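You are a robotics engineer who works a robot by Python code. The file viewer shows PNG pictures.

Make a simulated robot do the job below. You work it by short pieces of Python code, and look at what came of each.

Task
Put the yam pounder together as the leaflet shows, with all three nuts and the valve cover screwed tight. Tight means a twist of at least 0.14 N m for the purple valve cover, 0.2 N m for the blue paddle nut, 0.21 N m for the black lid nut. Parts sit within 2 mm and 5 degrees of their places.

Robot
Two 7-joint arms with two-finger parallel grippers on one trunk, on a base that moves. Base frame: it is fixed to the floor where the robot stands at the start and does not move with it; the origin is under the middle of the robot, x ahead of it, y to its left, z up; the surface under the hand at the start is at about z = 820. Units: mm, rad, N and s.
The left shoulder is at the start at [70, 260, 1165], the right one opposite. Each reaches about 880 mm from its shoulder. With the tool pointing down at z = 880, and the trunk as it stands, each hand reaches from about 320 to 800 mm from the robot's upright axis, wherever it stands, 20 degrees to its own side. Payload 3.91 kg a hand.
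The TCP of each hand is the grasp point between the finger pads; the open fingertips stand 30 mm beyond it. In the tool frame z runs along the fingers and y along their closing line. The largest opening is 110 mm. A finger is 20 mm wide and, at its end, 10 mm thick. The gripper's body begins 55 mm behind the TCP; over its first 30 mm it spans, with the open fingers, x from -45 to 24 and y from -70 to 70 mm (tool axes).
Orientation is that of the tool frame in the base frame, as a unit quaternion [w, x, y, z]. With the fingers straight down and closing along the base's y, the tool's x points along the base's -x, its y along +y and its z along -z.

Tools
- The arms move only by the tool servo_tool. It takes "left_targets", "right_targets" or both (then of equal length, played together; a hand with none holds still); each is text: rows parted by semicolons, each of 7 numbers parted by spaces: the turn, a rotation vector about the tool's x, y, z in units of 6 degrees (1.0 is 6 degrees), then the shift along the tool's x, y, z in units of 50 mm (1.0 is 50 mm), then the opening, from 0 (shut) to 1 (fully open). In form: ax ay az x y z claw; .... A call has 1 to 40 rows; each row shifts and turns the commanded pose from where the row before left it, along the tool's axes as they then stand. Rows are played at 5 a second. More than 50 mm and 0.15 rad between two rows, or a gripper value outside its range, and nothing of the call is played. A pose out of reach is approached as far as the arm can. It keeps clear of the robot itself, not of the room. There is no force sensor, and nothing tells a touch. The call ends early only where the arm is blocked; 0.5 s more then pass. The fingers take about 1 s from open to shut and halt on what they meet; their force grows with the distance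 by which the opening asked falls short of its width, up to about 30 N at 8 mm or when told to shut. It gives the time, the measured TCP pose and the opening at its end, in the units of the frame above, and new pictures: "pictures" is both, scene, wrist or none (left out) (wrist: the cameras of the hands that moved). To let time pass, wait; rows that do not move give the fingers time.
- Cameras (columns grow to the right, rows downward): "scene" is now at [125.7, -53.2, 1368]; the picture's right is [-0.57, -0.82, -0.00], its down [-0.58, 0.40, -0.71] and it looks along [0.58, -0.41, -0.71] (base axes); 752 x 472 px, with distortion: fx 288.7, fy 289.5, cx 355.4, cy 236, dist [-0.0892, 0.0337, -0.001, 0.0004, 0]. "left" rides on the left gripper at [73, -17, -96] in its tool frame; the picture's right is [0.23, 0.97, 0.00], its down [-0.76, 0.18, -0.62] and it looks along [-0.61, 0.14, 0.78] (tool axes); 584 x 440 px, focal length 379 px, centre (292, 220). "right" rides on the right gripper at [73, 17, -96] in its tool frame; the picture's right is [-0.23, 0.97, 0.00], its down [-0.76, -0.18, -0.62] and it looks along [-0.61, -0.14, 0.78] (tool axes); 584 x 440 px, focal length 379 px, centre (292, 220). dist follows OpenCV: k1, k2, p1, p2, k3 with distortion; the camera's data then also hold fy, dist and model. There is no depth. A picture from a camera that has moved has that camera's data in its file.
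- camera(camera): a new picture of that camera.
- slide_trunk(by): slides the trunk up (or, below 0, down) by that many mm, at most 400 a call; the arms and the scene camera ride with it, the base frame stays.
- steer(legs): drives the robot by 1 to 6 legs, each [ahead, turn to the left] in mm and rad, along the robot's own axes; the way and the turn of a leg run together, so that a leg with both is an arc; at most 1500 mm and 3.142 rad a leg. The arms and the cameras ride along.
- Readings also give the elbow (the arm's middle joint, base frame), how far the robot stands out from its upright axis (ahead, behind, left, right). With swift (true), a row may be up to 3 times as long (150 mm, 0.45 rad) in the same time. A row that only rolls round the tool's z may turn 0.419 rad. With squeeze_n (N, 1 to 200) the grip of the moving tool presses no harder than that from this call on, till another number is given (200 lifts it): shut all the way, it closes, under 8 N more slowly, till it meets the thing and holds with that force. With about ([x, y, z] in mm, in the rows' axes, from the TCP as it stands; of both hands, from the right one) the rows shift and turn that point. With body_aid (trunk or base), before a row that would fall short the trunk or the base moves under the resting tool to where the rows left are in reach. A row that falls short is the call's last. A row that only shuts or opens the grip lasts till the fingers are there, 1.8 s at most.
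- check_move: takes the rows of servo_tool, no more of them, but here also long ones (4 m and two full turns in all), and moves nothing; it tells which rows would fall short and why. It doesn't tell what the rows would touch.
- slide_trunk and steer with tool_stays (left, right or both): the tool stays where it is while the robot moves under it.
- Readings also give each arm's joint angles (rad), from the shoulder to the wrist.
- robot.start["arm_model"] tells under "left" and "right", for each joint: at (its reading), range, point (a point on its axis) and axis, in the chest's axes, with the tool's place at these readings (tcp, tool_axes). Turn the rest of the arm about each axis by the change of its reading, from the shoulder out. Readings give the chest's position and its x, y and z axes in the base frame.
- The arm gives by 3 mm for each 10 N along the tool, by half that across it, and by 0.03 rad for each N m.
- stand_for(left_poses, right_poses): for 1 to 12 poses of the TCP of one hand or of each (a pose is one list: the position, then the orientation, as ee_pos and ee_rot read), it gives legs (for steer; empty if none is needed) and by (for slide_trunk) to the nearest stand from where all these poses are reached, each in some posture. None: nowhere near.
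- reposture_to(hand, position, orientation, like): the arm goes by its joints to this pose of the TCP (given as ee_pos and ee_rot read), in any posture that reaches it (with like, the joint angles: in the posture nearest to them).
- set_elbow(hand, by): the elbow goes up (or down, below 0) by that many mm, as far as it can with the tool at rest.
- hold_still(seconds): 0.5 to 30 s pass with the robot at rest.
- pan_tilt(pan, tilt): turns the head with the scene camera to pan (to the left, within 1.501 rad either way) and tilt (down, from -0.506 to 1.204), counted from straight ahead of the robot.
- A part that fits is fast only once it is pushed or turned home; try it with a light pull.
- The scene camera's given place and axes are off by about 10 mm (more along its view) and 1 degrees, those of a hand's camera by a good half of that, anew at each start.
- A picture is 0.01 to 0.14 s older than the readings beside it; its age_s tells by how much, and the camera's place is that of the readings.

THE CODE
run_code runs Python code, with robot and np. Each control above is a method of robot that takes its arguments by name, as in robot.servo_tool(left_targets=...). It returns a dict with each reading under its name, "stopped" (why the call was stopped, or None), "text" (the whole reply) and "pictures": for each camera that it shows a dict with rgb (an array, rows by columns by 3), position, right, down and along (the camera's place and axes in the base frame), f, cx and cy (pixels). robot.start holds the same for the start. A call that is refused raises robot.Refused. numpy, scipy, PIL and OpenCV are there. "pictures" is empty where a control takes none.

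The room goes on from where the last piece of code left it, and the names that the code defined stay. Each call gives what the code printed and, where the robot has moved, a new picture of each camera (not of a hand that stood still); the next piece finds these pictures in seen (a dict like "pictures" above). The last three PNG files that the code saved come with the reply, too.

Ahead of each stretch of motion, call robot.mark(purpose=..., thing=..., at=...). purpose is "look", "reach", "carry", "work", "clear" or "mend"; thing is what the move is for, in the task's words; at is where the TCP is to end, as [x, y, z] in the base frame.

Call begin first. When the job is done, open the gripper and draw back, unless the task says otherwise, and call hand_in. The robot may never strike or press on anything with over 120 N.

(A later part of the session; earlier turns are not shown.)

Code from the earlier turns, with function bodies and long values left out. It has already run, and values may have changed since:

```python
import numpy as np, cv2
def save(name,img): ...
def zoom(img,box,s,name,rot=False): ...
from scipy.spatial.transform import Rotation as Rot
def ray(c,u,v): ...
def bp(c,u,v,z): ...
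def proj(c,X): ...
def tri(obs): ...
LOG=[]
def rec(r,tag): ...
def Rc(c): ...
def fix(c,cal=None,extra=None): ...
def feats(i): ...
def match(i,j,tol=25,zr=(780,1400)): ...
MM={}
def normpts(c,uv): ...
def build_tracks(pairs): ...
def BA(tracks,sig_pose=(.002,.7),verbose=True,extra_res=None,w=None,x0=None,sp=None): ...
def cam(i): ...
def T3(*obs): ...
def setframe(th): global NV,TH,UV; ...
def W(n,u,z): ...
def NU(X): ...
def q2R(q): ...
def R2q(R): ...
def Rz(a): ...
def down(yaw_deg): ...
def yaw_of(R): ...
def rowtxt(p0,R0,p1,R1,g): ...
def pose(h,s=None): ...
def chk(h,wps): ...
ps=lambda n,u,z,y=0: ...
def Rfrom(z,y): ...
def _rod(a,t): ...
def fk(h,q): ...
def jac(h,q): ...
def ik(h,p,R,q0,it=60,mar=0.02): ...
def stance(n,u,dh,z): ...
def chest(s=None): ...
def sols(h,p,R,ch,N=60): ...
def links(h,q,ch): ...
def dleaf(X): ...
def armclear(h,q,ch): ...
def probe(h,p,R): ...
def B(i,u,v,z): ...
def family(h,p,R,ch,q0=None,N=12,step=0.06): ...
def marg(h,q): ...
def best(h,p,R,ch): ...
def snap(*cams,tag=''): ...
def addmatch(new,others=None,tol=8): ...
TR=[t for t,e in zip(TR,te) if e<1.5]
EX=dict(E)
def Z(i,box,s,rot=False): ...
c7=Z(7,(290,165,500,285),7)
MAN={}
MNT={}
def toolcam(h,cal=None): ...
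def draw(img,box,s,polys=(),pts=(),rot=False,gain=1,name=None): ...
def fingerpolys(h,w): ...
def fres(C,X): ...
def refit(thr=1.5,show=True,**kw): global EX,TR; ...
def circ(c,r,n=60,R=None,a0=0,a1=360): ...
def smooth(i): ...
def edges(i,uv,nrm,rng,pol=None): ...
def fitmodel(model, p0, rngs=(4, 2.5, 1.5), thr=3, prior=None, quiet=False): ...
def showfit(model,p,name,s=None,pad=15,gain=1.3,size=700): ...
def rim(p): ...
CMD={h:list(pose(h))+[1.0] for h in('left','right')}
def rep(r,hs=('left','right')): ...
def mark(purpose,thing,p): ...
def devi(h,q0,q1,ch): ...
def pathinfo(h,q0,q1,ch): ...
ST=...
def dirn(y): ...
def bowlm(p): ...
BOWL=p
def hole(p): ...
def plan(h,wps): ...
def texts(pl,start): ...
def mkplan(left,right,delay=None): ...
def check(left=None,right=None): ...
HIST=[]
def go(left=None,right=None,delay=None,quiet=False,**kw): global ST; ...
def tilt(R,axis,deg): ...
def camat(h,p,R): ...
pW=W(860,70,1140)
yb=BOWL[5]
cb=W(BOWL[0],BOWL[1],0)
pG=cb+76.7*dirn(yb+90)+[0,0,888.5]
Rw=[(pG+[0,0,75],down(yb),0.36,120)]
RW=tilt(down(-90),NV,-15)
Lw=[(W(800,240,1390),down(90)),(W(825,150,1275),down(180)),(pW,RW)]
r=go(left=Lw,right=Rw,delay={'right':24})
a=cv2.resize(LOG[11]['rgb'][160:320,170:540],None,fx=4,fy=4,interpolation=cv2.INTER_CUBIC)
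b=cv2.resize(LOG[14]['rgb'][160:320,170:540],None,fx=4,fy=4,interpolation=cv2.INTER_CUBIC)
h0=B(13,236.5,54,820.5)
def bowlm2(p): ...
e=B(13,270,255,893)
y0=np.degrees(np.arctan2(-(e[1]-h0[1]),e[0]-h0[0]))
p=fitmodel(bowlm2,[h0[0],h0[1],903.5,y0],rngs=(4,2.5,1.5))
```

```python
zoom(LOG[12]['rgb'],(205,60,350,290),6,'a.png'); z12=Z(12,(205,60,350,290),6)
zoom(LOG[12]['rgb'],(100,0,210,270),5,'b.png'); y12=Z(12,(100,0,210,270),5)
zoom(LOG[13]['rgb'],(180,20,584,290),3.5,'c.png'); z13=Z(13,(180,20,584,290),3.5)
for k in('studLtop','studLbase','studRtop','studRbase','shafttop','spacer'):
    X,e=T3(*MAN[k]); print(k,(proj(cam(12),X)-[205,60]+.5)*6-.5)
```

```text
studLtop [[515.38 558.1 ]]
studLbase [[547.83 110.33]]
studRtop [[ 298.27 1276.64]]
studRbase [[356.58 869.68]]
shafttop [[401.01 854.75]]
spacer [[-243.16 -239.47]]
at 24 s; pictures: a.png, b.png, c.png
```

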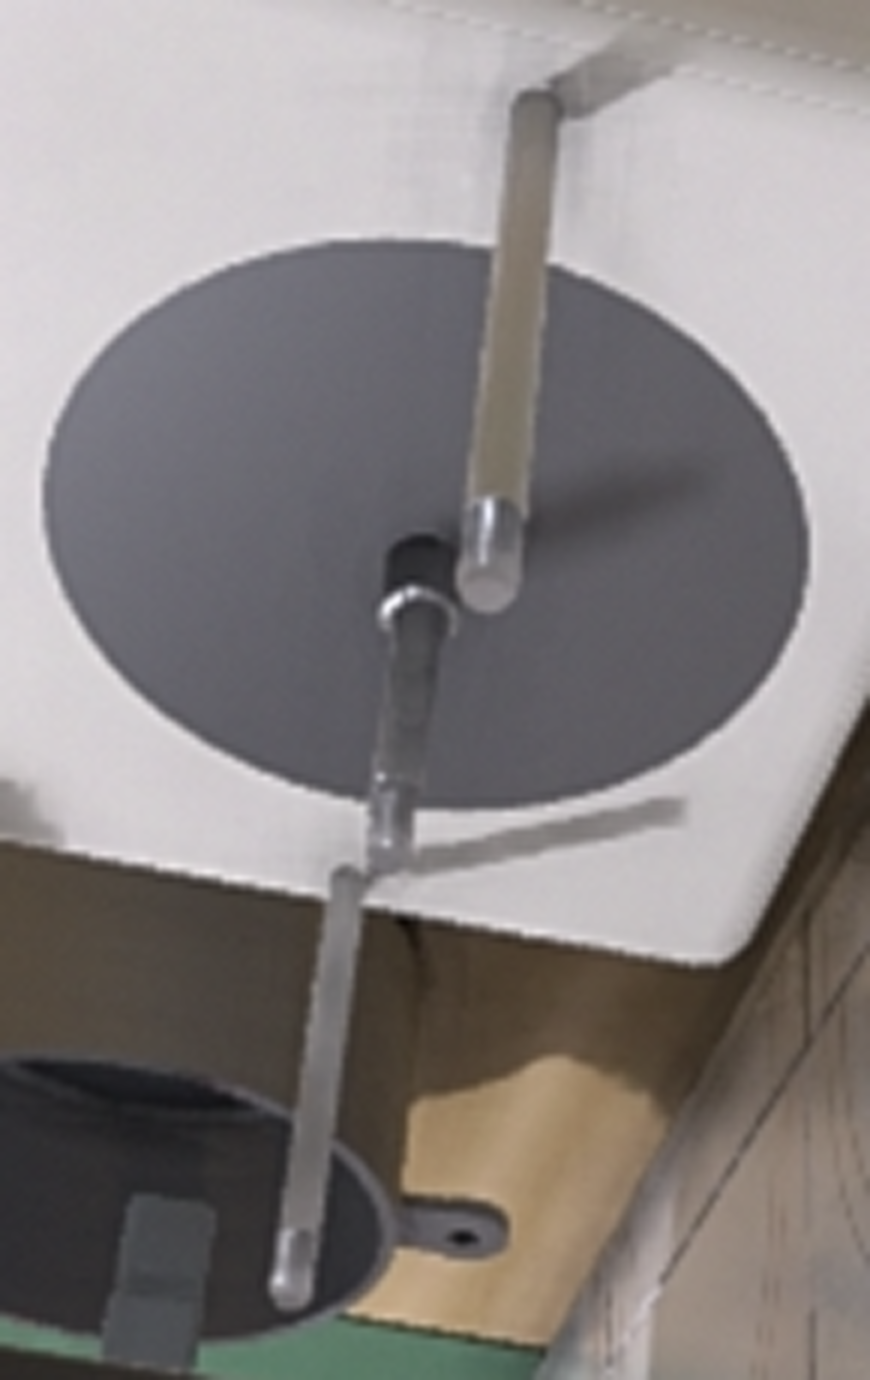

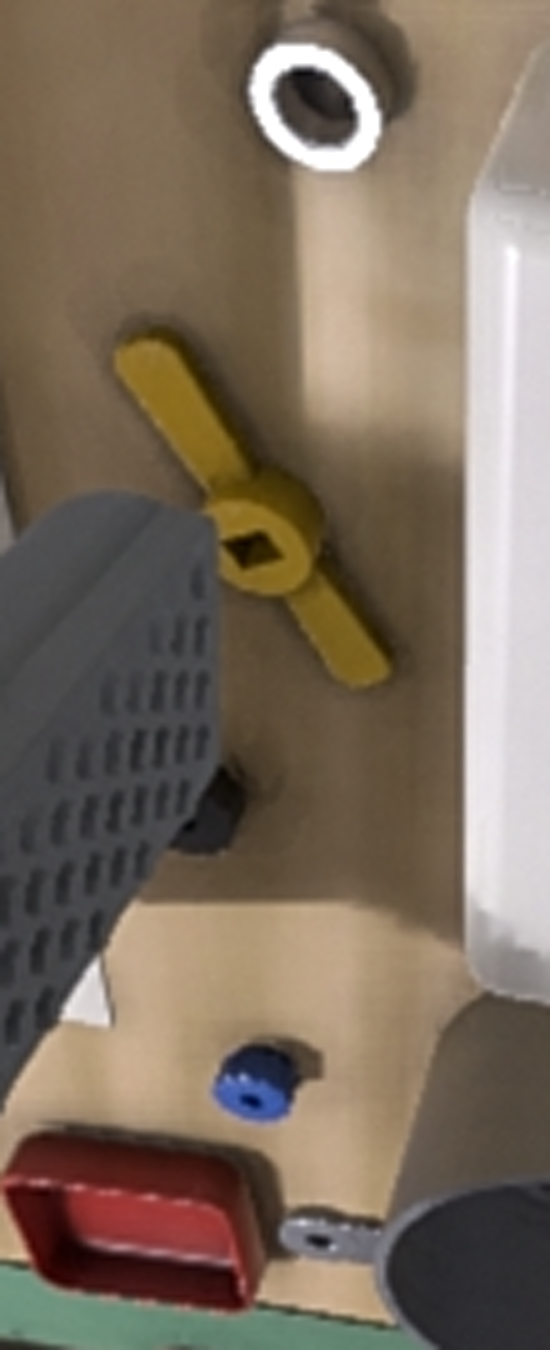

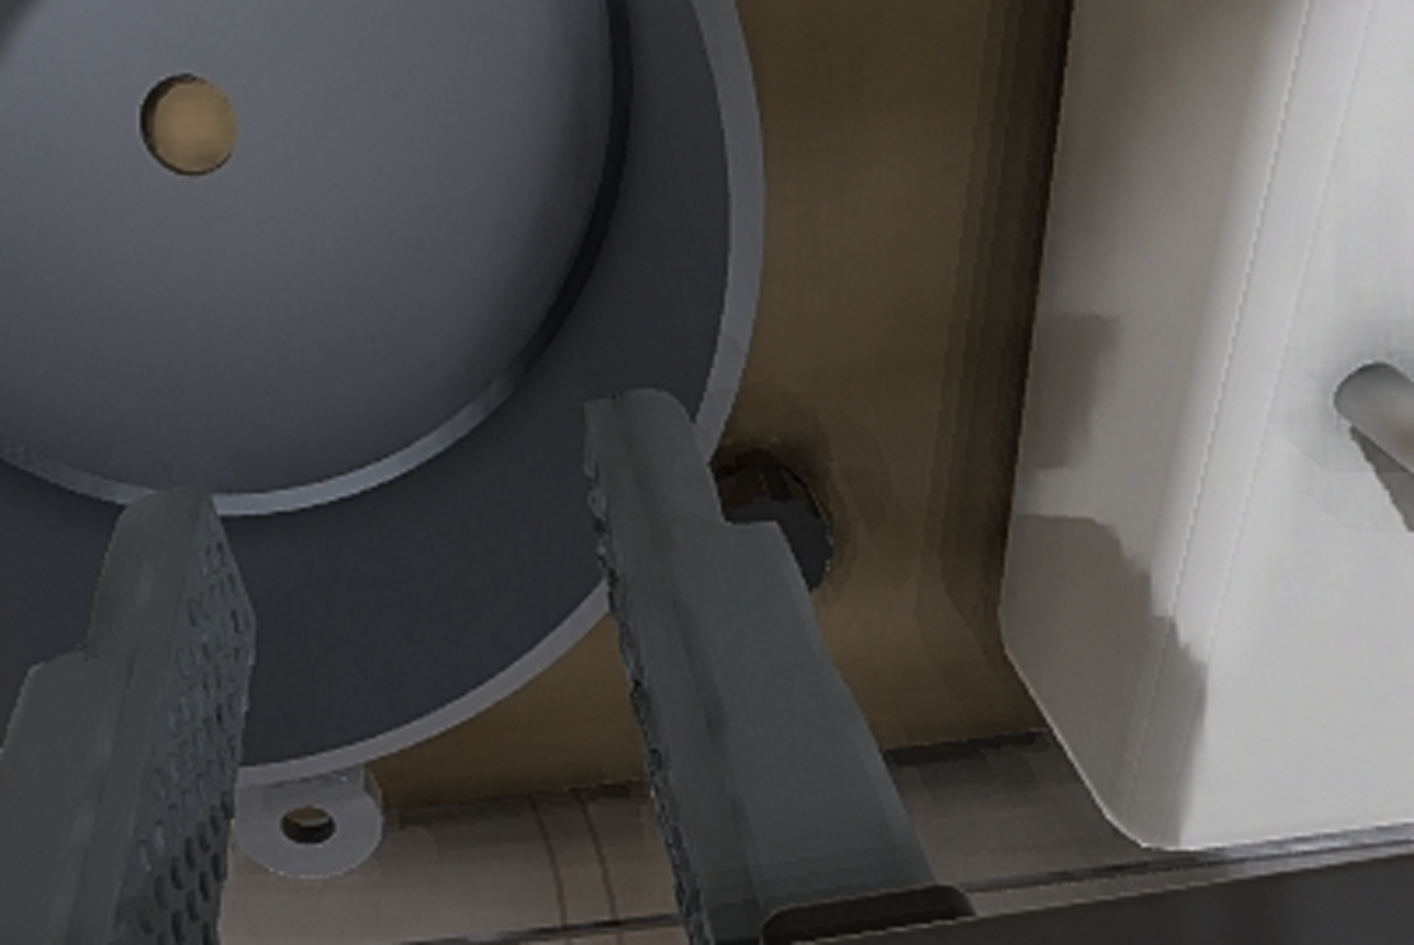

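```python
MAN['studLtop'].append(z12(488,587)); MAN['studLbase'].append(z12(537,108)); MAN['studRtop'].append(z12(290,1297)); MAN['studRbase'].append(z12(348,877)); MAN['shafttop'].append(z12(389,866)); MAN['spacer'].append(y12(316,106))
MAN['studRbase'].append(z13(1373,397))
MAN['yellowhub']=[c7(470,705),y12(253,547)]; MAN['blue']=[c7(1091,730),y12(253,1100)]
MAN['earfar2']=[z12(462,1238),z13(309,825)]
addmatch([12,13],others=[0,1,3,4,5,6,7,8,9,10,12],tol=6); print({k:len(v) for k,v in MM.items() if k[1]>=12 and len(v)})
refit()
for i in EX: print(i,LOG[i]['cam'],np.degrees(EX[i][:3]),NU(EX[i][3:]))
def camtcp(i,fixed=False):
    c=LOG[i]; h=c['cam']; R=Rc(c)@MNT[h][0].T; p=np.array(c['position'])-R@MNT[h][1]
    if fixed and i in EX: p=p+EX[i][3:]; R=Rot.from_rotvec(EX[i][:3]).as_matrix()@R
    return p,R
for i,c in enumerate(LOG):
    if c['cam']!='scene':
        h=c['cam'];p,R=camtcp(i); print(i,h,'reading - camera',NU(c[h+'_pos']-p),NU(Rot.from_matrix(q2R(c[h+'_rot'])@R.T).as_rotvec()*1000))
```

```text
{(0, 12): 1, (1, 12): 4, (3, 12): 2, (4, 12): 3, (5, 12): 4, (6, 12): 3, (7, 12): 4, (8, 12): 6, (9, 12): 3, (10, 12): 1, (0, 13): 3, (1, 13): 5, (5, 13): 5, (6, 13): 2, (7, 13): 3, (8, 13): 1, (9, 13): 3, (10, 13): 11, (12, 13): 1}
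tracks 1271 median px 0.15 inl 0.98
scene [-0.83  0.59 -0.14] [-2.52  5.48  6.35]  sd [0.08 0.07 0.08] [0.66 0.81 0.69]
left [ 0.11  0.13 -0.33] [-1.62  2.14  4.65]  sd [0.09 0.09 0.07] [0.3  0.29 0.41]
right [-0.5   0.28  0.11] [-2.61 -1.54 -2.14]  sd [0.09 0.08 0.07] [0.29 0.31 0.43]
fingers [ 0.11 -0.99 -0.37  2.28  0.6  -1.45 -1.27 -0.06  0.15 -0.6   0.99  0.56 -0.04 -0.59 -0.41  1.27]
studLtop [ 871.43  179.37 1003.22] 0.78
studLbase [871.72 178.51 900.51] 1.11
studRtop [ 874.62  373.95 1002.9 ] 1.12
studRbase [875.32 373.97 899.77] 1.06
shafttop [873.56 276.32 972.47] 0.47
nut1 [933.71 439.98 835.51] 0.34
earfar [958.85 571.56 891.73] 0.16
earnear [761.04 584.65 895.  ] 0.46
bowlhole [859.24 577.95 820.91] 0.56
spacer [735.02 196.11 830.43] 0.4
yellowhub [716.54 309.16 834.82] 0.04
blue [701.06 551.23 835.65] 0.02
earfar2 [933.61 529.26 894.85] 0.11
0 scene [ 0.03 -0.04 -0.02] [-0.25 -0.3   0.08]
1 right [-0.05  0.03 -0.11] [-0.57 -0.1   0.08]
2 left [-0.03 -0.04  0.02] [0.16 0.23 0.41]
3 scene [ 0.02  0.05 -0.01] [ 0.14 -0.22 -0.04]
4 left [-0.04 -0.01  0.1 ] [-0.1  -0.53 -0.02]
5 right [-0.06  0.04  0.04] [-0.36  1.11 -0.15]
6 scene [-0.04  0.01 -0.  ] [ 0.55  0.54 -0.29]
7 scene [-0.01 -0.02  0.04] [-0.14 -0.26  0.13]
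8 left [ 0.12 -0.06 -0.08] [ 0.14 -0.47  0.22]
9 right [-0.04 -0.07  0.06] [ 0.43 -0.17  0.04]
10 right [ 0.05 -0.04 -0.08] [ 0.16 -0.16 -0.23]
12 left [ 0.05 -0.07 -0.01] [ 0.36  0.03 -0.49]
13 right [0.05 0.06 0.07] [-0.51  0.3   0.26]
1 right reading - camera [-0.72  0.21 -0.11] [-1.08  0.04 -0.69]
2 left reading - camera [-0.12  0.21 -0.82] [-0.06 -1.08  0.81]
4 left reading - camera [ 0.04 -1.67 -0.56] [-0.42  0.12  2.59]
5 right reading - camera [-0.74  1.35  0.33] [-2.29  0.09  1.3 ]
8 left reading - camera [ 1.49 -0.19  1.  ] [-0.92 -1.88  0.66]
9 right reading - camera [0.3  0.67 0.21] [0.27 3.49 0.37]
10 right reading - camera [0.22 0.59 0.45] [-0.39  2.64  0.31]
12 left reading - camera [ 2.45 -0.33  0.07] [ 0.89 -0.99 -1.68]
13 right reading - camera [-1.08  1.15 -0.06] [0.75 1.06 0.01]
at 24 s; pictures: none, as the robot has not moved
```

```python
for sp_ in((1e-4,.05),(5e-4,.3),(.001,.5),(.002,.7),(.004,1.5)):
    C,E,X,te=BA(TR+list(MAN.values()),extra_res=fres,verbose=False,sig_pose=sp_)
    print(sp_,np.median(te).round(3),np.mean(np.minimum(te,1.5)**2).round(4),te[len(TR):].round(1),np.std([E[i][:3] for i in E]).round(4),np.std([E[i][3:] for i in E]).round(2))
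p=fitmodel(bowlm2,[837,533,903.5,1.5],rngs=(3,2,1.5)); BOWL2=p; showfit(bowlm2,p,'a.png')
def disc(p):
    out=[(i,cam(i),circ(W(p[0],p[1],p[2]),p[3],90),None) for i in(5,7,8,12,14)]
    return out
p=fitmodel(disc,[873.5,276.3,901,70],rngs=(4,2.5,1.5)); showfit(disc,p,'b.png',size=450); DISC=p
for i in(5,7,8,12,14): fitmodel(lambda q:[(i,cam(i),circ(W(q[0],q[1],p[2]),q[2],90),None)],[p[0],p[1],p[3]],rngs=(2,1.5))
```

```text
(0.0001, 0.05) 0.211 0.2044 [0.6 0.7 1.3 2.4 0.4 0.9 0.8 1.1 0.9 0.8 0.1 0.1 0.4] 0.0001 0.03
(0.0005, 0.3) 0.191 0.1881 [0.7 0.9 1.2 1.3 0.4 0.3 0.2 0.4 0.5 0.7 0.1 0.1 0.2] 0.0003 0.21
(0.001, 0.5) 0.188 0.1841 [0.7 1.  1.1 1.1 0.5 0.3 0.2 0.4 0.5 0.5 0.  0.  0.1] 0.0006 0.29
(0.002, 0.7) 0.184 0.1823 [0.8 1.1 1.1 1.1 0.5 0.3 0.2 0.5 0.6 0.4 0.  0.  0.1] 0.0009 0.35
(0.004, 1.5) 0.179 0.1808 [0.8 1.1 1.1 1.  0.5 0.4 0.2 0.4 0.6 0.4 0.1 0.  0.1] 0.0012 0.57
fit [836.36 533.25 903.67   1.36] n 258 med 0.18 sd [0.05 0.02 0.04 0.07]
fit [873.45 276.38 899.54  71.25] n 438 med 0.09 sd [0.05 0.05 0.08 0.03]
fit [873.15 276.54  71.36] n 90 med 0.06 sd [0.11 0.1  0.08]
fit [874.02 276.2   71.52] n 90 med 0.05 sd [0.15 0.13 0.1 ]
fit [873.58 276.19  71.3 ] n 80 med 0.04 sd [0.09 0.08 0.06]
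fit [873.35 276.3   71.09] n 88 med 0.05 sd [0.06 0.07 0.05]
fit [873.74 276.81  71.46] n 90 med 0.03 sd [0.15 0.13 0.1 ]
at 24 s; pictures: a.png, b.png
```

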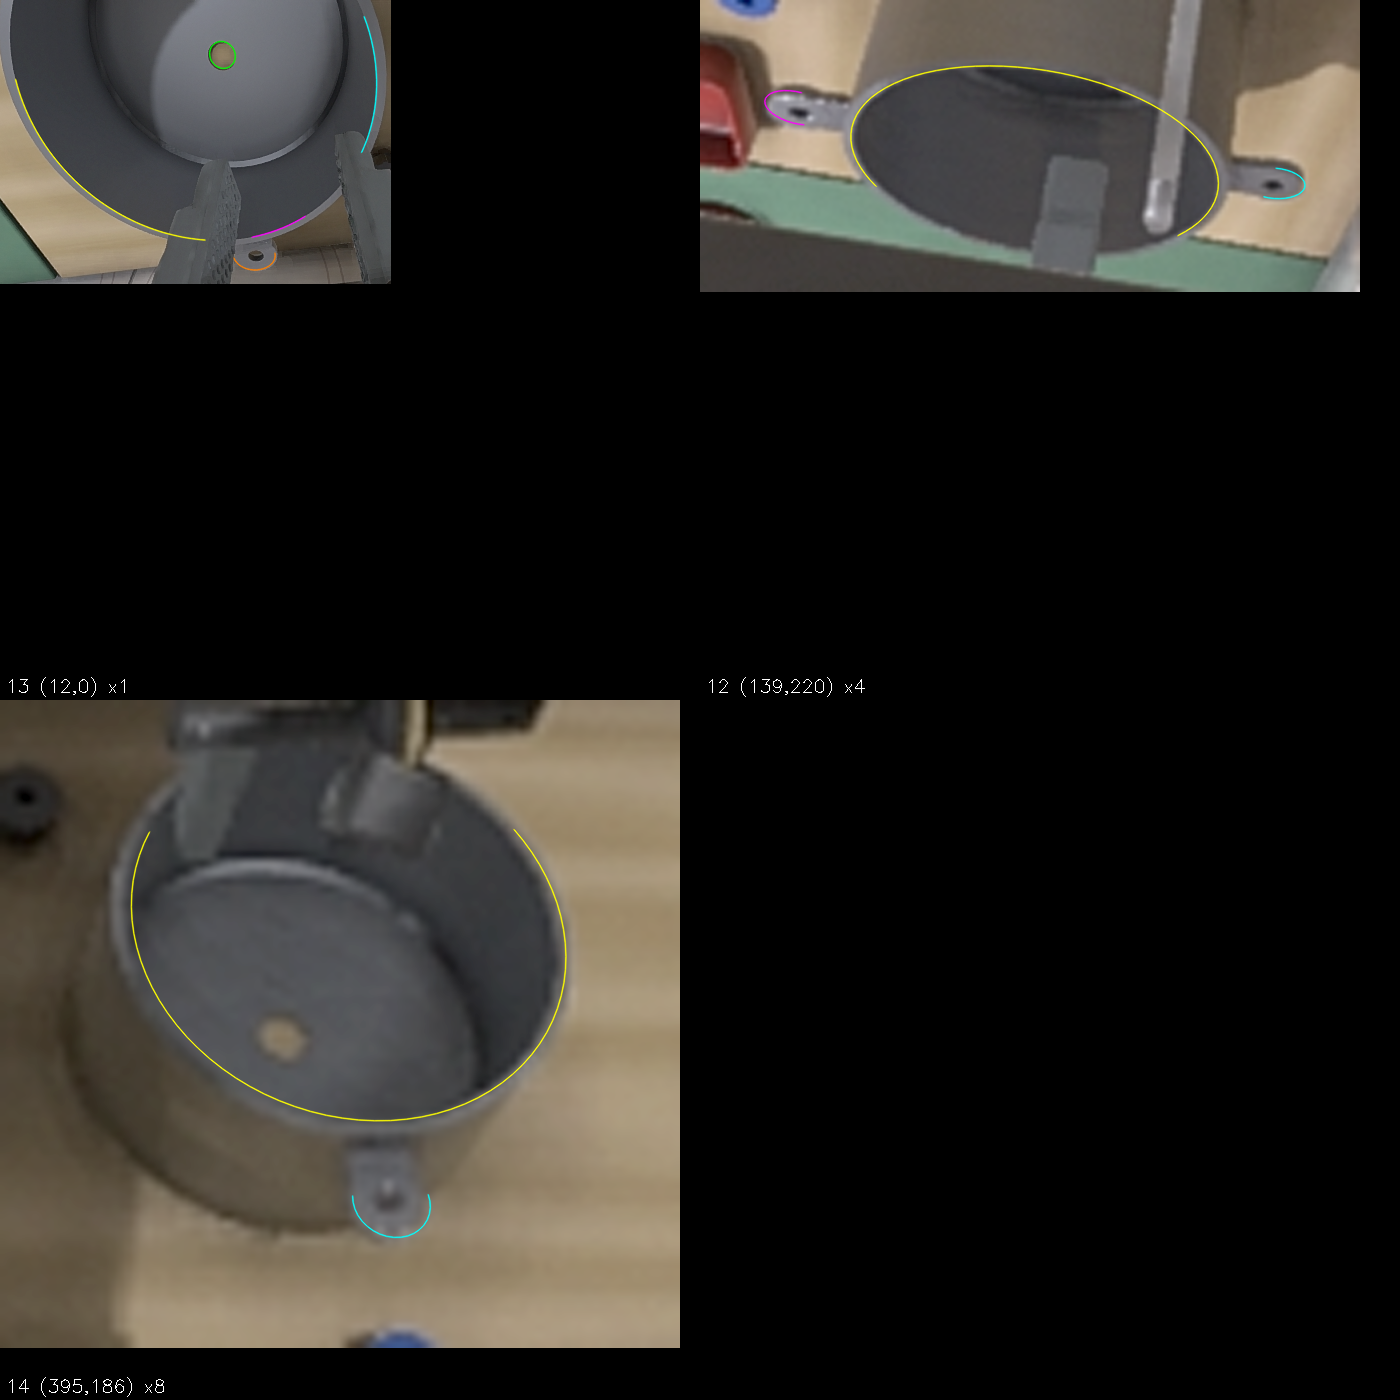

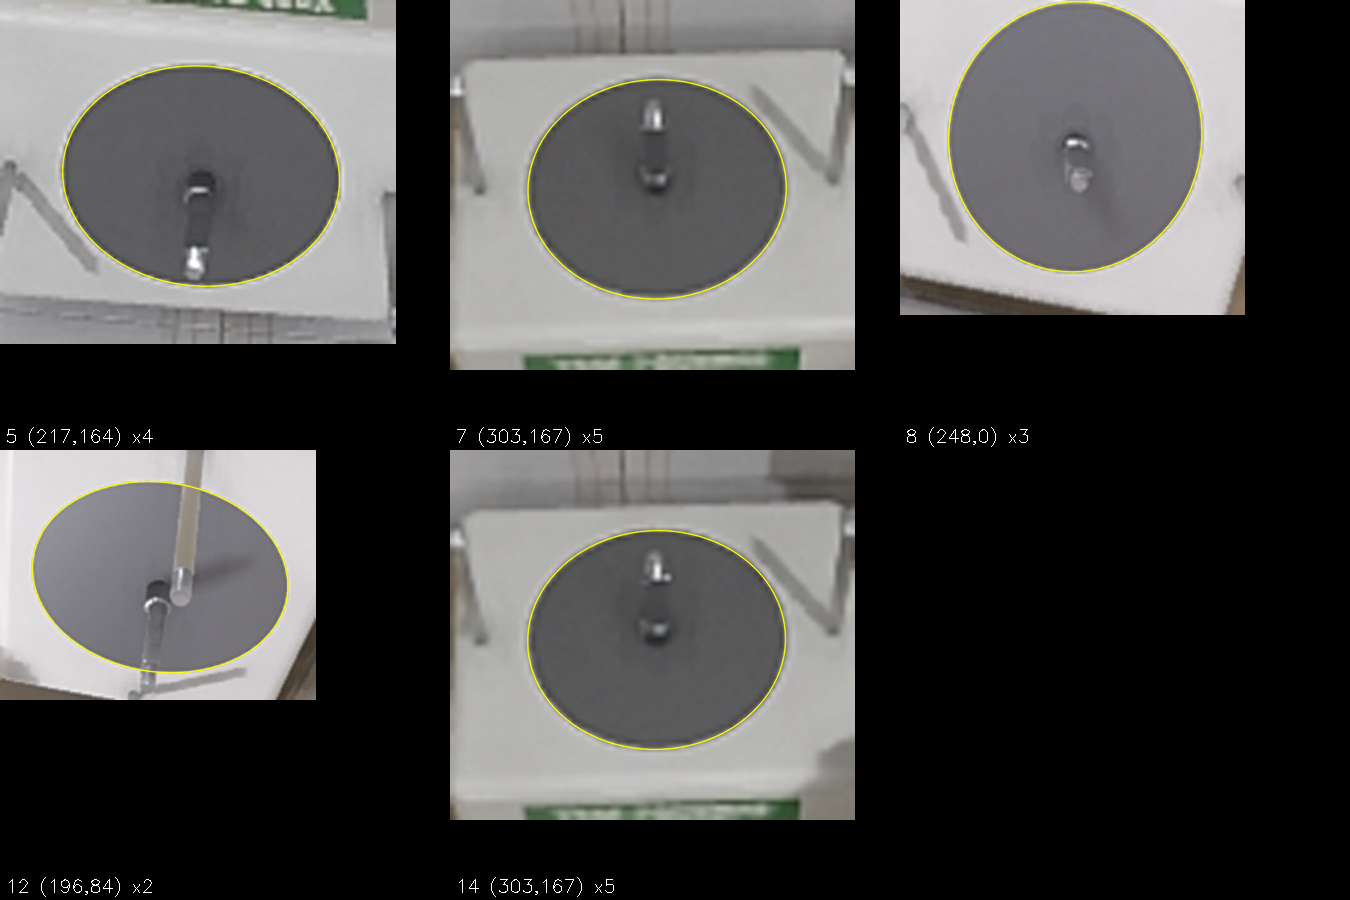

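```python
def real(h,tag=''):
    i=snap(h,tag=tag)[0]; pc,Rcam=camtcp(i); pr,Rr=pose(h)
    p=.8*pc+.2*pr; R=Rot.from_rotvec(.2*Rot.from_matrix(Rr@Rcam.T).as_rotvec()).as_matrix()@Rcam
    print('pic',i,h,'real nuz',NU(p),'yaw %.2f'%yaw_of(R),'| err',NU(p-CMD[h][0]),'rot mrad',NU(Rot.from_matrix(R@CMD[h][1].T).as_rotvec()*1000).round(1),'w',ST[h+'_width'])
    LOG[i]['p']=p;LOG[i]['R']=R;LOG[i]['cmd']=list(CMD[h])
    return i,p,R
cb=W(BOWL2[0],BOWL2[1],0); yG=22.0; pG=cb+76.7*dirn(yG+90)+[0,0,888.5]
mark('reach','bowl',pG+[0,0,55])
r=go(right=[(pG+[0,0,55],down(yG),0.33,120)])
i,p,R=real('right','over wall'); snap('left')
def bowl3(p):
    n,u,zr,y=p; ri,ro,ze,Le,re=74.65,78.74,zr-10.8,98.6,12.8; c=cam(i)
    return [(i,c,circ(W(n,u,zr),ri,90),[1/3]*3),(i,c,circ(W(n,u,zr-83.2),7.7,30),None),(i,c,circ(W(n,u,ze)+Le*dirn(y),re,20,a0=-90,a1=90),None)]
draw(LOG[i]['rgb'],(0,0,584,340),2,[proj(c,P) for _,c,P,_ in bowl3(BOWL2)],name='a.png')
```

```text
right nuz [806.88 461.29 941.9 ] yaw 22.06 w 35.9 | err nuz [-0.74 -0.85 -1.6 ] rot(mrad) [-4.9  4.   1. ] | q [ 1.43  0.3  -2.11  1.6  -1.   -0.15  2.46] elb [ 748.  647. 1338.]
clock 25.5 chest z 1406.3 stopped None
pic 15 right real nuz [807.55 460.28 942.29] yaw 22.01 | err [-0.07 -1.85 -1.21] rot mrad [-4.6  4.5  0.1] w 35.9
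at 26 s; pictures: scene, right, a.png
```

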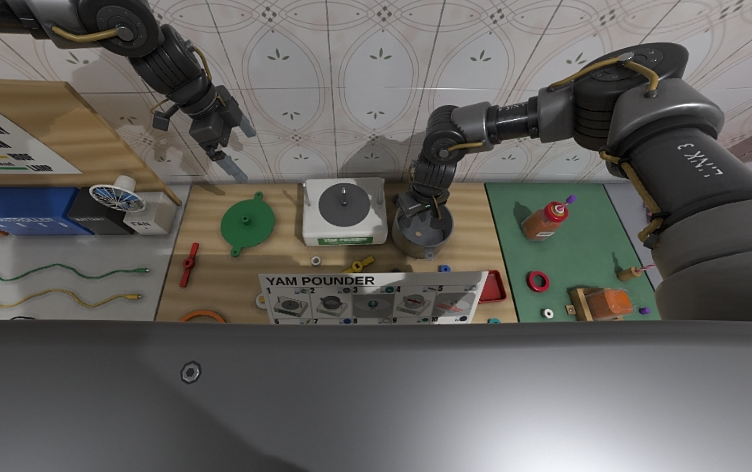

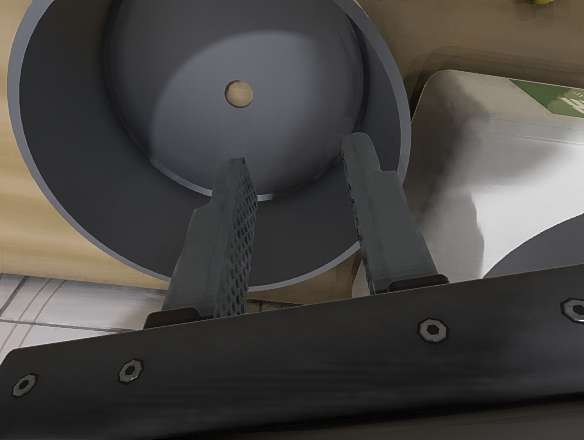

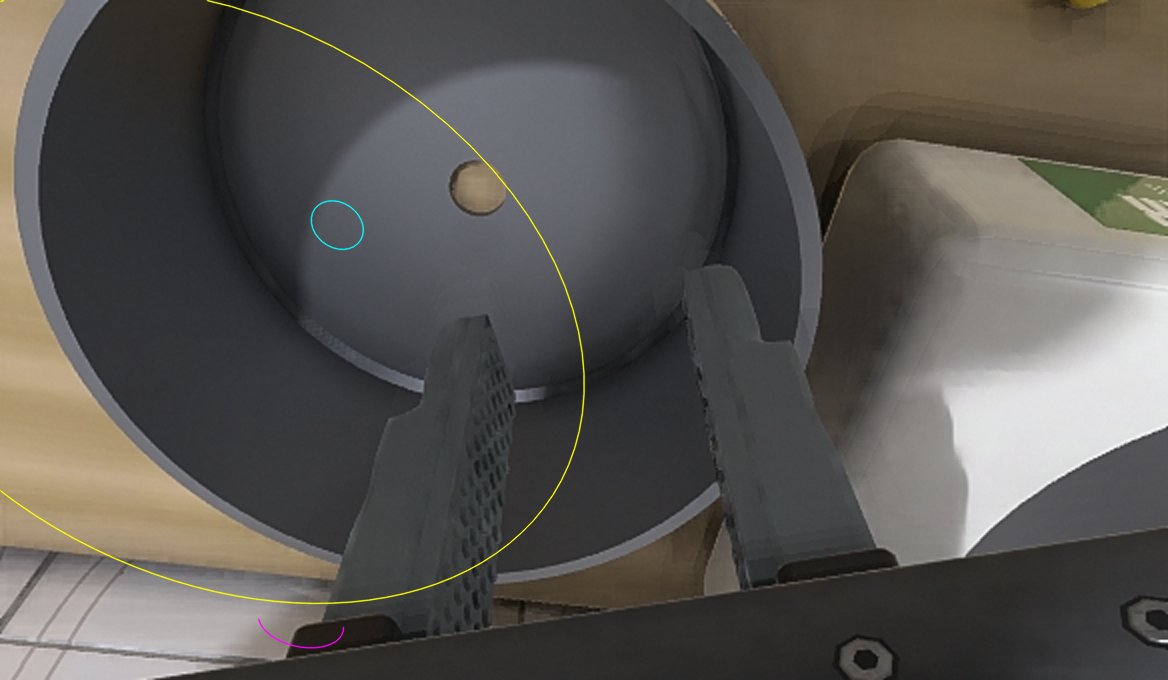

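```python
snap('scene')
h0=B(15,238.5,93.5,820.5); print(h0)
def bowl3(p):
    n,u,zr=p; c=cam(15)
    return [(15,c,circ(W(n,u,zr),74.65,120),[1/3]*3),(15,c,circ(W(n,u,zr-83.2),7.7,30),None),(16,cam(16),circ(W(n,u,zr),74.65,60),[1/3]*3)]
p=fitmodel(bowl3,[h0[0],h0[1],903.6],rngs=(6,4,2,1.5))
pt,Rt=LOG[15]['p'],LOG[15]['R']
def fing3(p,R,w): return [p+np.array([[10,s*w/2,-30],[10,s*w/2,30],[-10,s*w/2,30],[-10,s*w/2,-30]])@R.T for s in(-1,1)]
draw(LOG[15]['rgb'],(0,0,584,340),2,[proj(c,P) for _,c,P,_ in bowl3(p)[:2]]+[proj(cam(15),P) for P in fing3(pt,Rt,35.9)],name='a.png')
draw(LOG[16]['rgb'],(120,180,330,300),7,[proj(cam(16),bowl3(p)[2][2])]+[proj(cam(16),P) for P in fing3(pt,Rt,35.9)],name='b.png')
draw(LOG[17]['rgb'],(370,160,490,280),9,[proj(cam(17),bowl3(p)[2][2])]+[proj(cam(17),P) for P in fing3(pt,Rt,35.9)],name='c.png')
print('bowl centre in tool',Rt.T@(W(*p)-pt))
```

```text
[818.16 492.08 820.5 ]
fit [817.53 491.92 903.64] n 144 med 0.18 sd [0.03 0.02 0.03]
bowl centre in tool [  2.7  -32.84  38.84]
at 26 s; pictures: a.png, b.png, c.png
```

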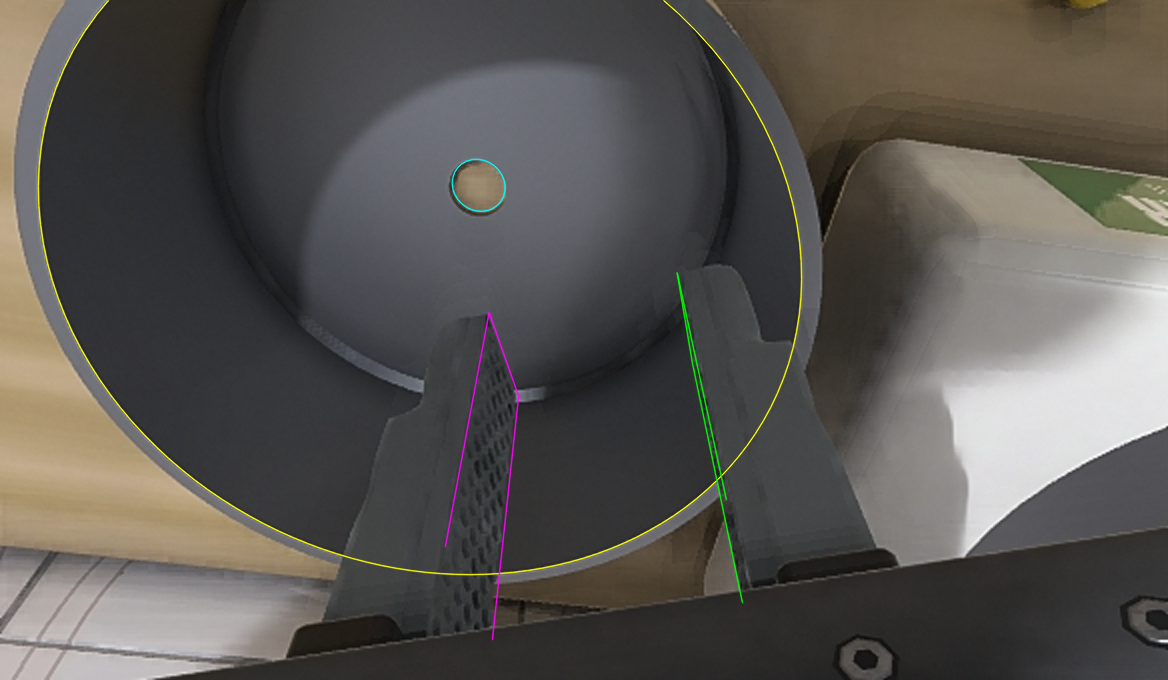

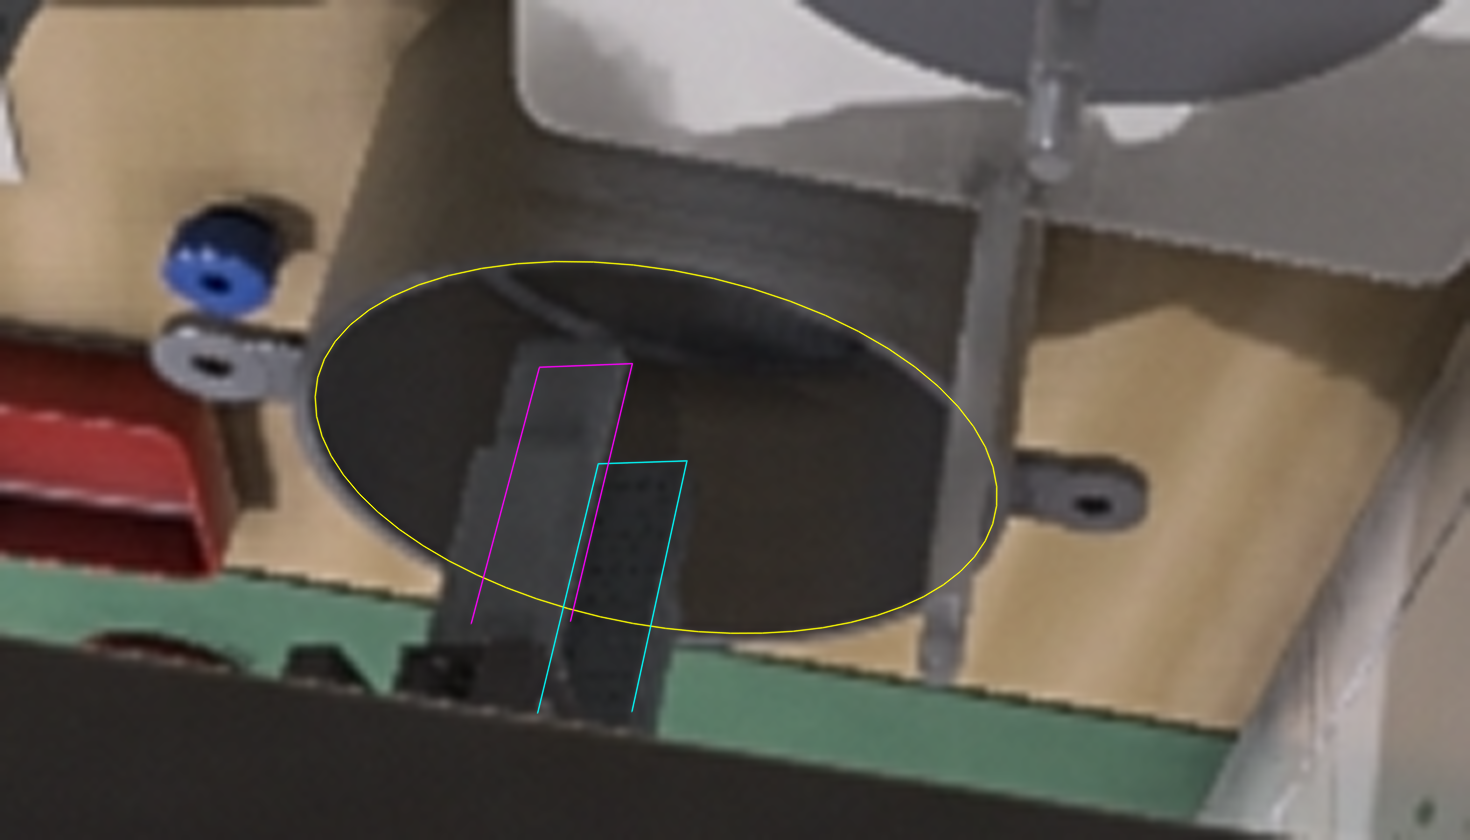

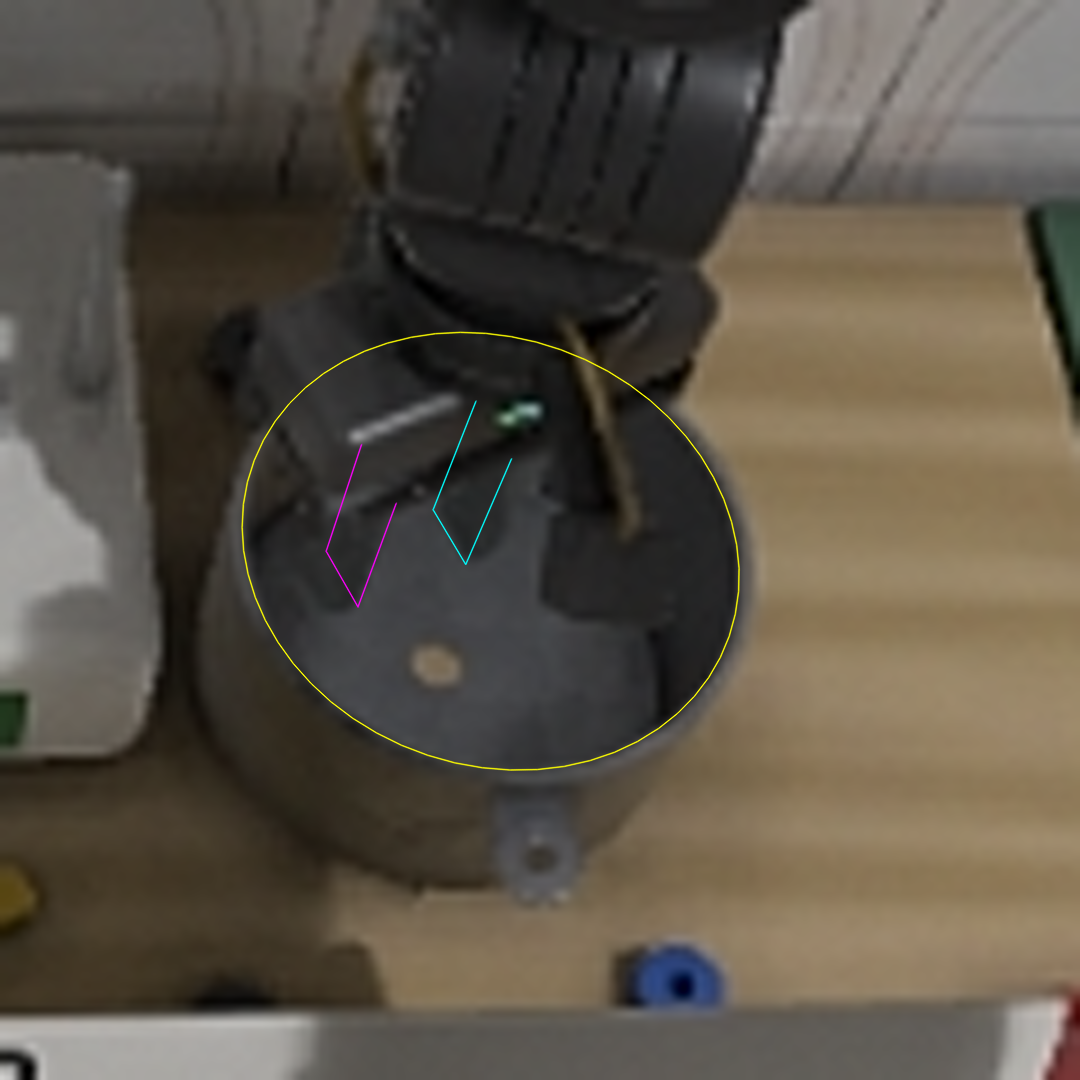

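```python
r=robot.hold_still(seconds=1.0); ST=r; rep(r,['right'])
i,pt,Rt=real('right','wait'); il=snap('left')[0]; isc=snap('scene')[0]
def bowl3(p):
    n,u,zr=p; c=cam(i)
    return [(i,c,circ(W(n,u,zr),74.65,120),[1/3]*3),(i,c,circ(W(n,u,zr-83.2),7.7,30),None),(il,cam(il),circ(W(n,u,zr),74.65,60),[1/3]*3)]
p=fitmodel(bowl3,[817.5,491.9,903.6],rngs=(6,4,2,1.5))
draw(LOG[i]['rgb'],(0,0,584,340),2,[proj(c,P) for _,c,P,_ in bowl3(p)[:2]],name='a.png')
```

```text
right nuz [807.07 461.22 942.1 ] yaw 21.94 w 35.9 | err nuz [-0.55 -0.91 -1.4 ] rot(mrad) [-4.9  4.  -1. ] | q [ 1.43  0.3  -2.11  1.6  -1.   -0.15  2.46] elb [ 748.  645. 1339.]
clock 26.5 chest z 1406.3 stopped None
pic 18 right real nuz [807.79 460.18 942.48] yaw 21.94 | err [ 0.16 -1.95 -1.02] rot mrad [-4.7  4.4 -1.1] w 35.9
fit [817.61 491.71 903.67] n 145 med 0.18 sd [0.03 0.02 0.03]
at 27 s; pictures: scene, a.png
```

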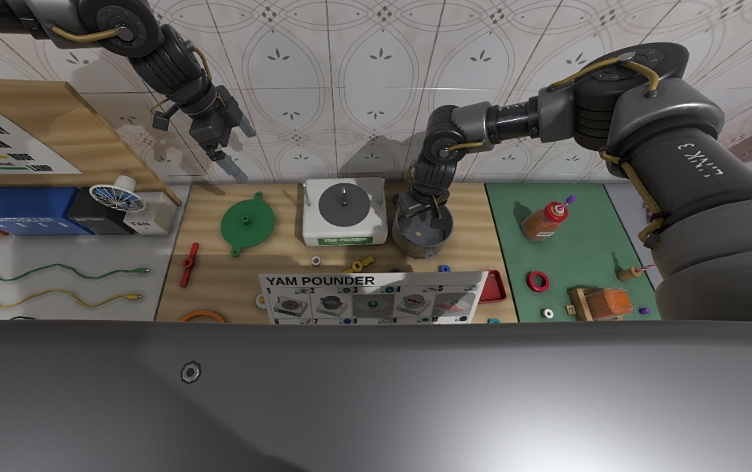

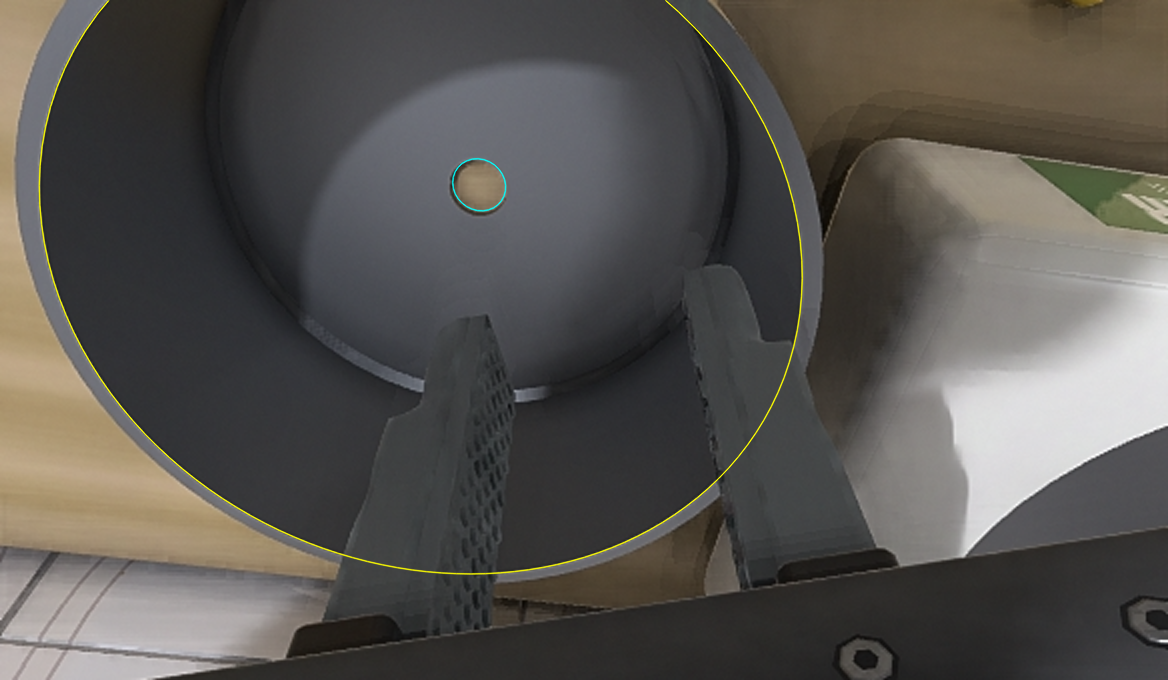

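```python
n0,u0=817.6,491.8
def ears(p):
    y,du=p; out=[]
    for j in(17,20):
        out.append((j,cam(j),circ(W(n0,u0+du,903.6),74.65,60,a0=80,a1=250),[1/3]*3))
        out.append((j,cam(j),circ(W(n0,u0+du,892)-98.6*dirn(y),12.8,24,a0=80,a1=280),None))
    return out
p=fitmodel(ears,[1.5,0],rngs=(2,1.5,1.5)); showfit(ears,p,'a.png'); yb=p[0]
z16=Z(16,(120,180,330,300),7); e1=B(*z16(210,367),892.8); e2=B(*z16(1092,505),892.8); print(e1,e2,np.degrees(np.arctan2(e1[1]-e2[1],e2[0]-e1[0])))
cb=W(n0,u0,0); yG=40.0; pG=cb+76.7*dirn(yG+90)+[0,0,888.5]
mark('reach','bowl',pG+[0,0,57])
r=go(right=[(pG+[0,0,57]+W(0,1.5,0),down(yG),0.33,100)])
i,pt,Rt=real('right','over wall'); il=snap('left')[0]
p=fitmodel(bowl3,[n0,u0,903.6],rngs=(6,4,2,1.5)); print('bowl centre in tool',Rt.T@(W(*p)-pt))
draw(LOG[i]['rgb'],(0,0,584,340),2,[proj(c,P) for _,c,P,_ in bowl3(p)[:2]],name='b.png')
```

```text
fit [1.5  1.31] n 124 med 0.14 sd [0.18 0.14]
[717.05 501.12 892.8 ] [914.63 494.38 892.8 ] 1.9531490964970113
right nuz [768.54 433.42 945.6 ] yaw 40.03 w 35.9 | err nuz [ 0.24 -1.13  0.1 ] rot(mrad) [-2.5  3.7  0.6] | q [ 1.45  0.24 -2.15  1.73 -0.99 -0.21  2.32] elb [ 755.  627. 1345.]
clock 27.6 chest z 1403.6 stopped None
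pic 21 right real nuz [768.25 434.28 944.77] yaw 39.98 | err [-0.05 -0.26 -0.73] rot mrad [-3.3  0.5 -0.4] w 35.9
fit [816.79 493.41 903.29] n 128 med 0.2 sd [0.05 0.04 0.06]
bowl centre in tool [  0.72 -76.39  41.7 ]
at 28 s; pictures: scene, right, a.png, b.png
```

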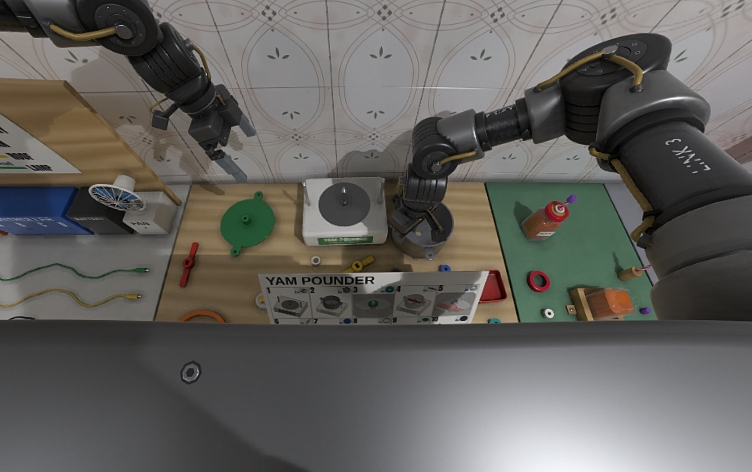

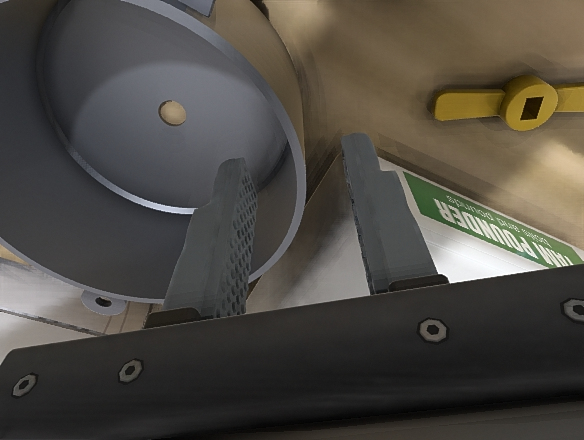

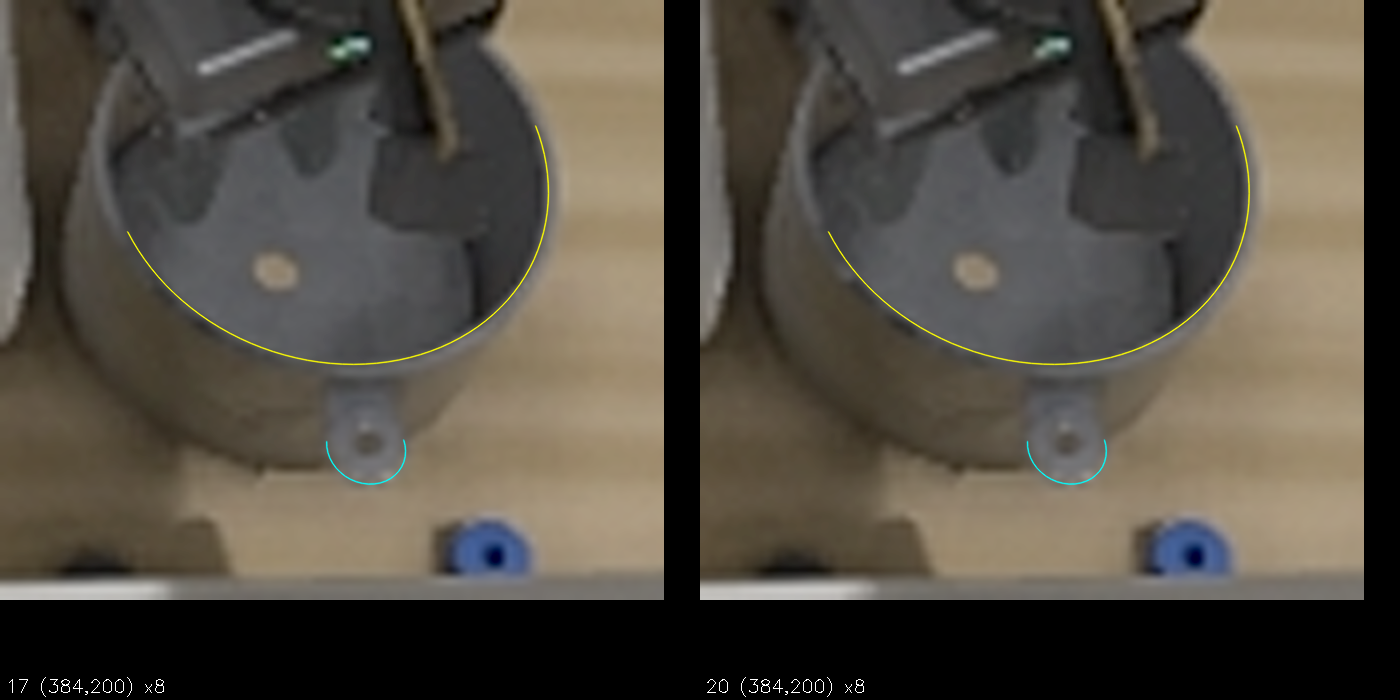

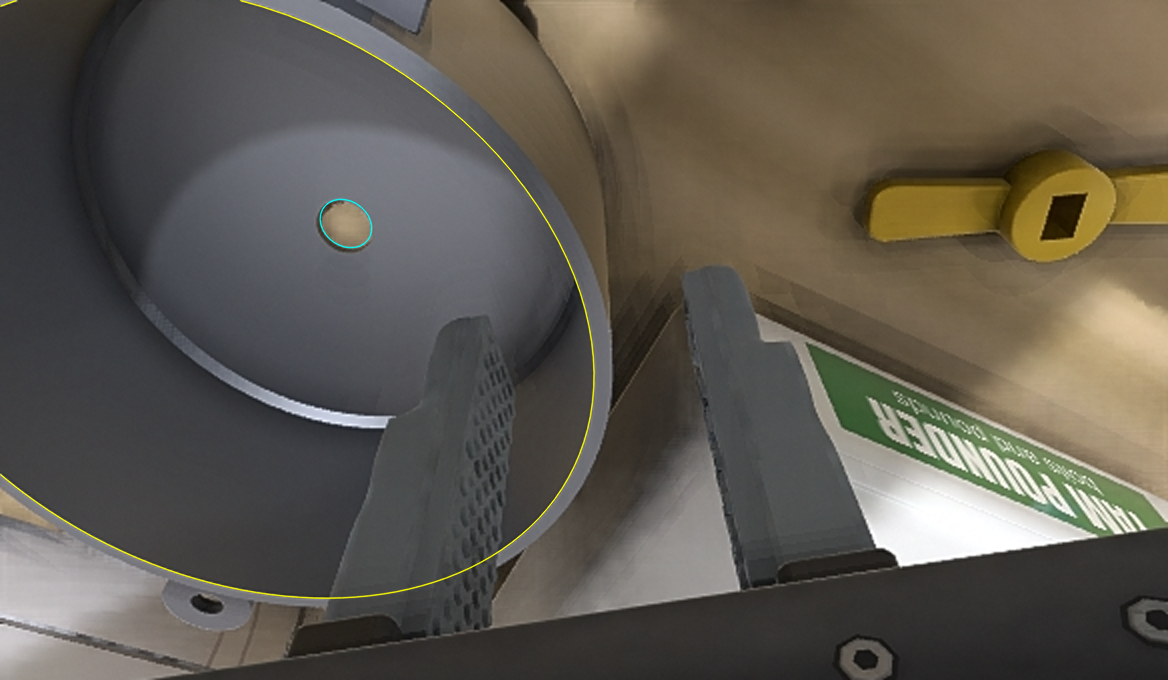

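```python
pg=CMD['right'][0]-[0,0,57]
mark('reach','bowl',pg)
r=go(right=[(pg,None,0.30,90),(None,None,0.0)])
i,pt,Rt=real('right','bowl gripped'); iGrip=i
def inhand_bowl(i,p0,rngs=(5,3,2,1.5)):
    c=toolcam('right')
    def m(p):
        R=Rot.from_rotvec([p[3]/1000,p[4]/1000,0]).as_matrix(); a=np.radians(np.linspace(0,360,120)); E=np.c_[np.cos(a),np.sin(a),0*a]
        return [(i,c,p[:3]+74.65*E[55:105]@R.T,[1/3]*3),(i,c,p[:3]+74.65*E[0:28]@R.T,[1/3]*3),(i,c,p[:3]+(7.7*E[::4]+[0,0,83.2])@R.T,None)]
    return m,np.array(p0,float)
m,p0=inhand_bowl(i,[0.7,-76.6,-15,0,0])
draw(LOG[i]['rgb'],(0,0,584,440),2,[proj(c,P) for _,c,P,_ in m(p0)],name='a.png')
```

```text
right nuz [769.14 434.48 886.7 ] yaw 39.92 w 4.6 | err nuz [ 0.84 -0.07 -1.8 ] rot(mrad) [-2.  -3.5 -1.4] | q [ 1.34  0.21 -2.2   1.58 -0.9  -0.23  2.22] elb [ 749.  614. 1302.]
clock 29.4 chest z 1403.5 stopped None
pic 23 right real nuz [769.2  433.51 887.19] yaw 39.89 | err [ 0.9  -1.03 -1.31] rot mrad [-2.2 -3.2 -2. ] w 4.6
at 29 s; pictures: scene, right, a.png
```

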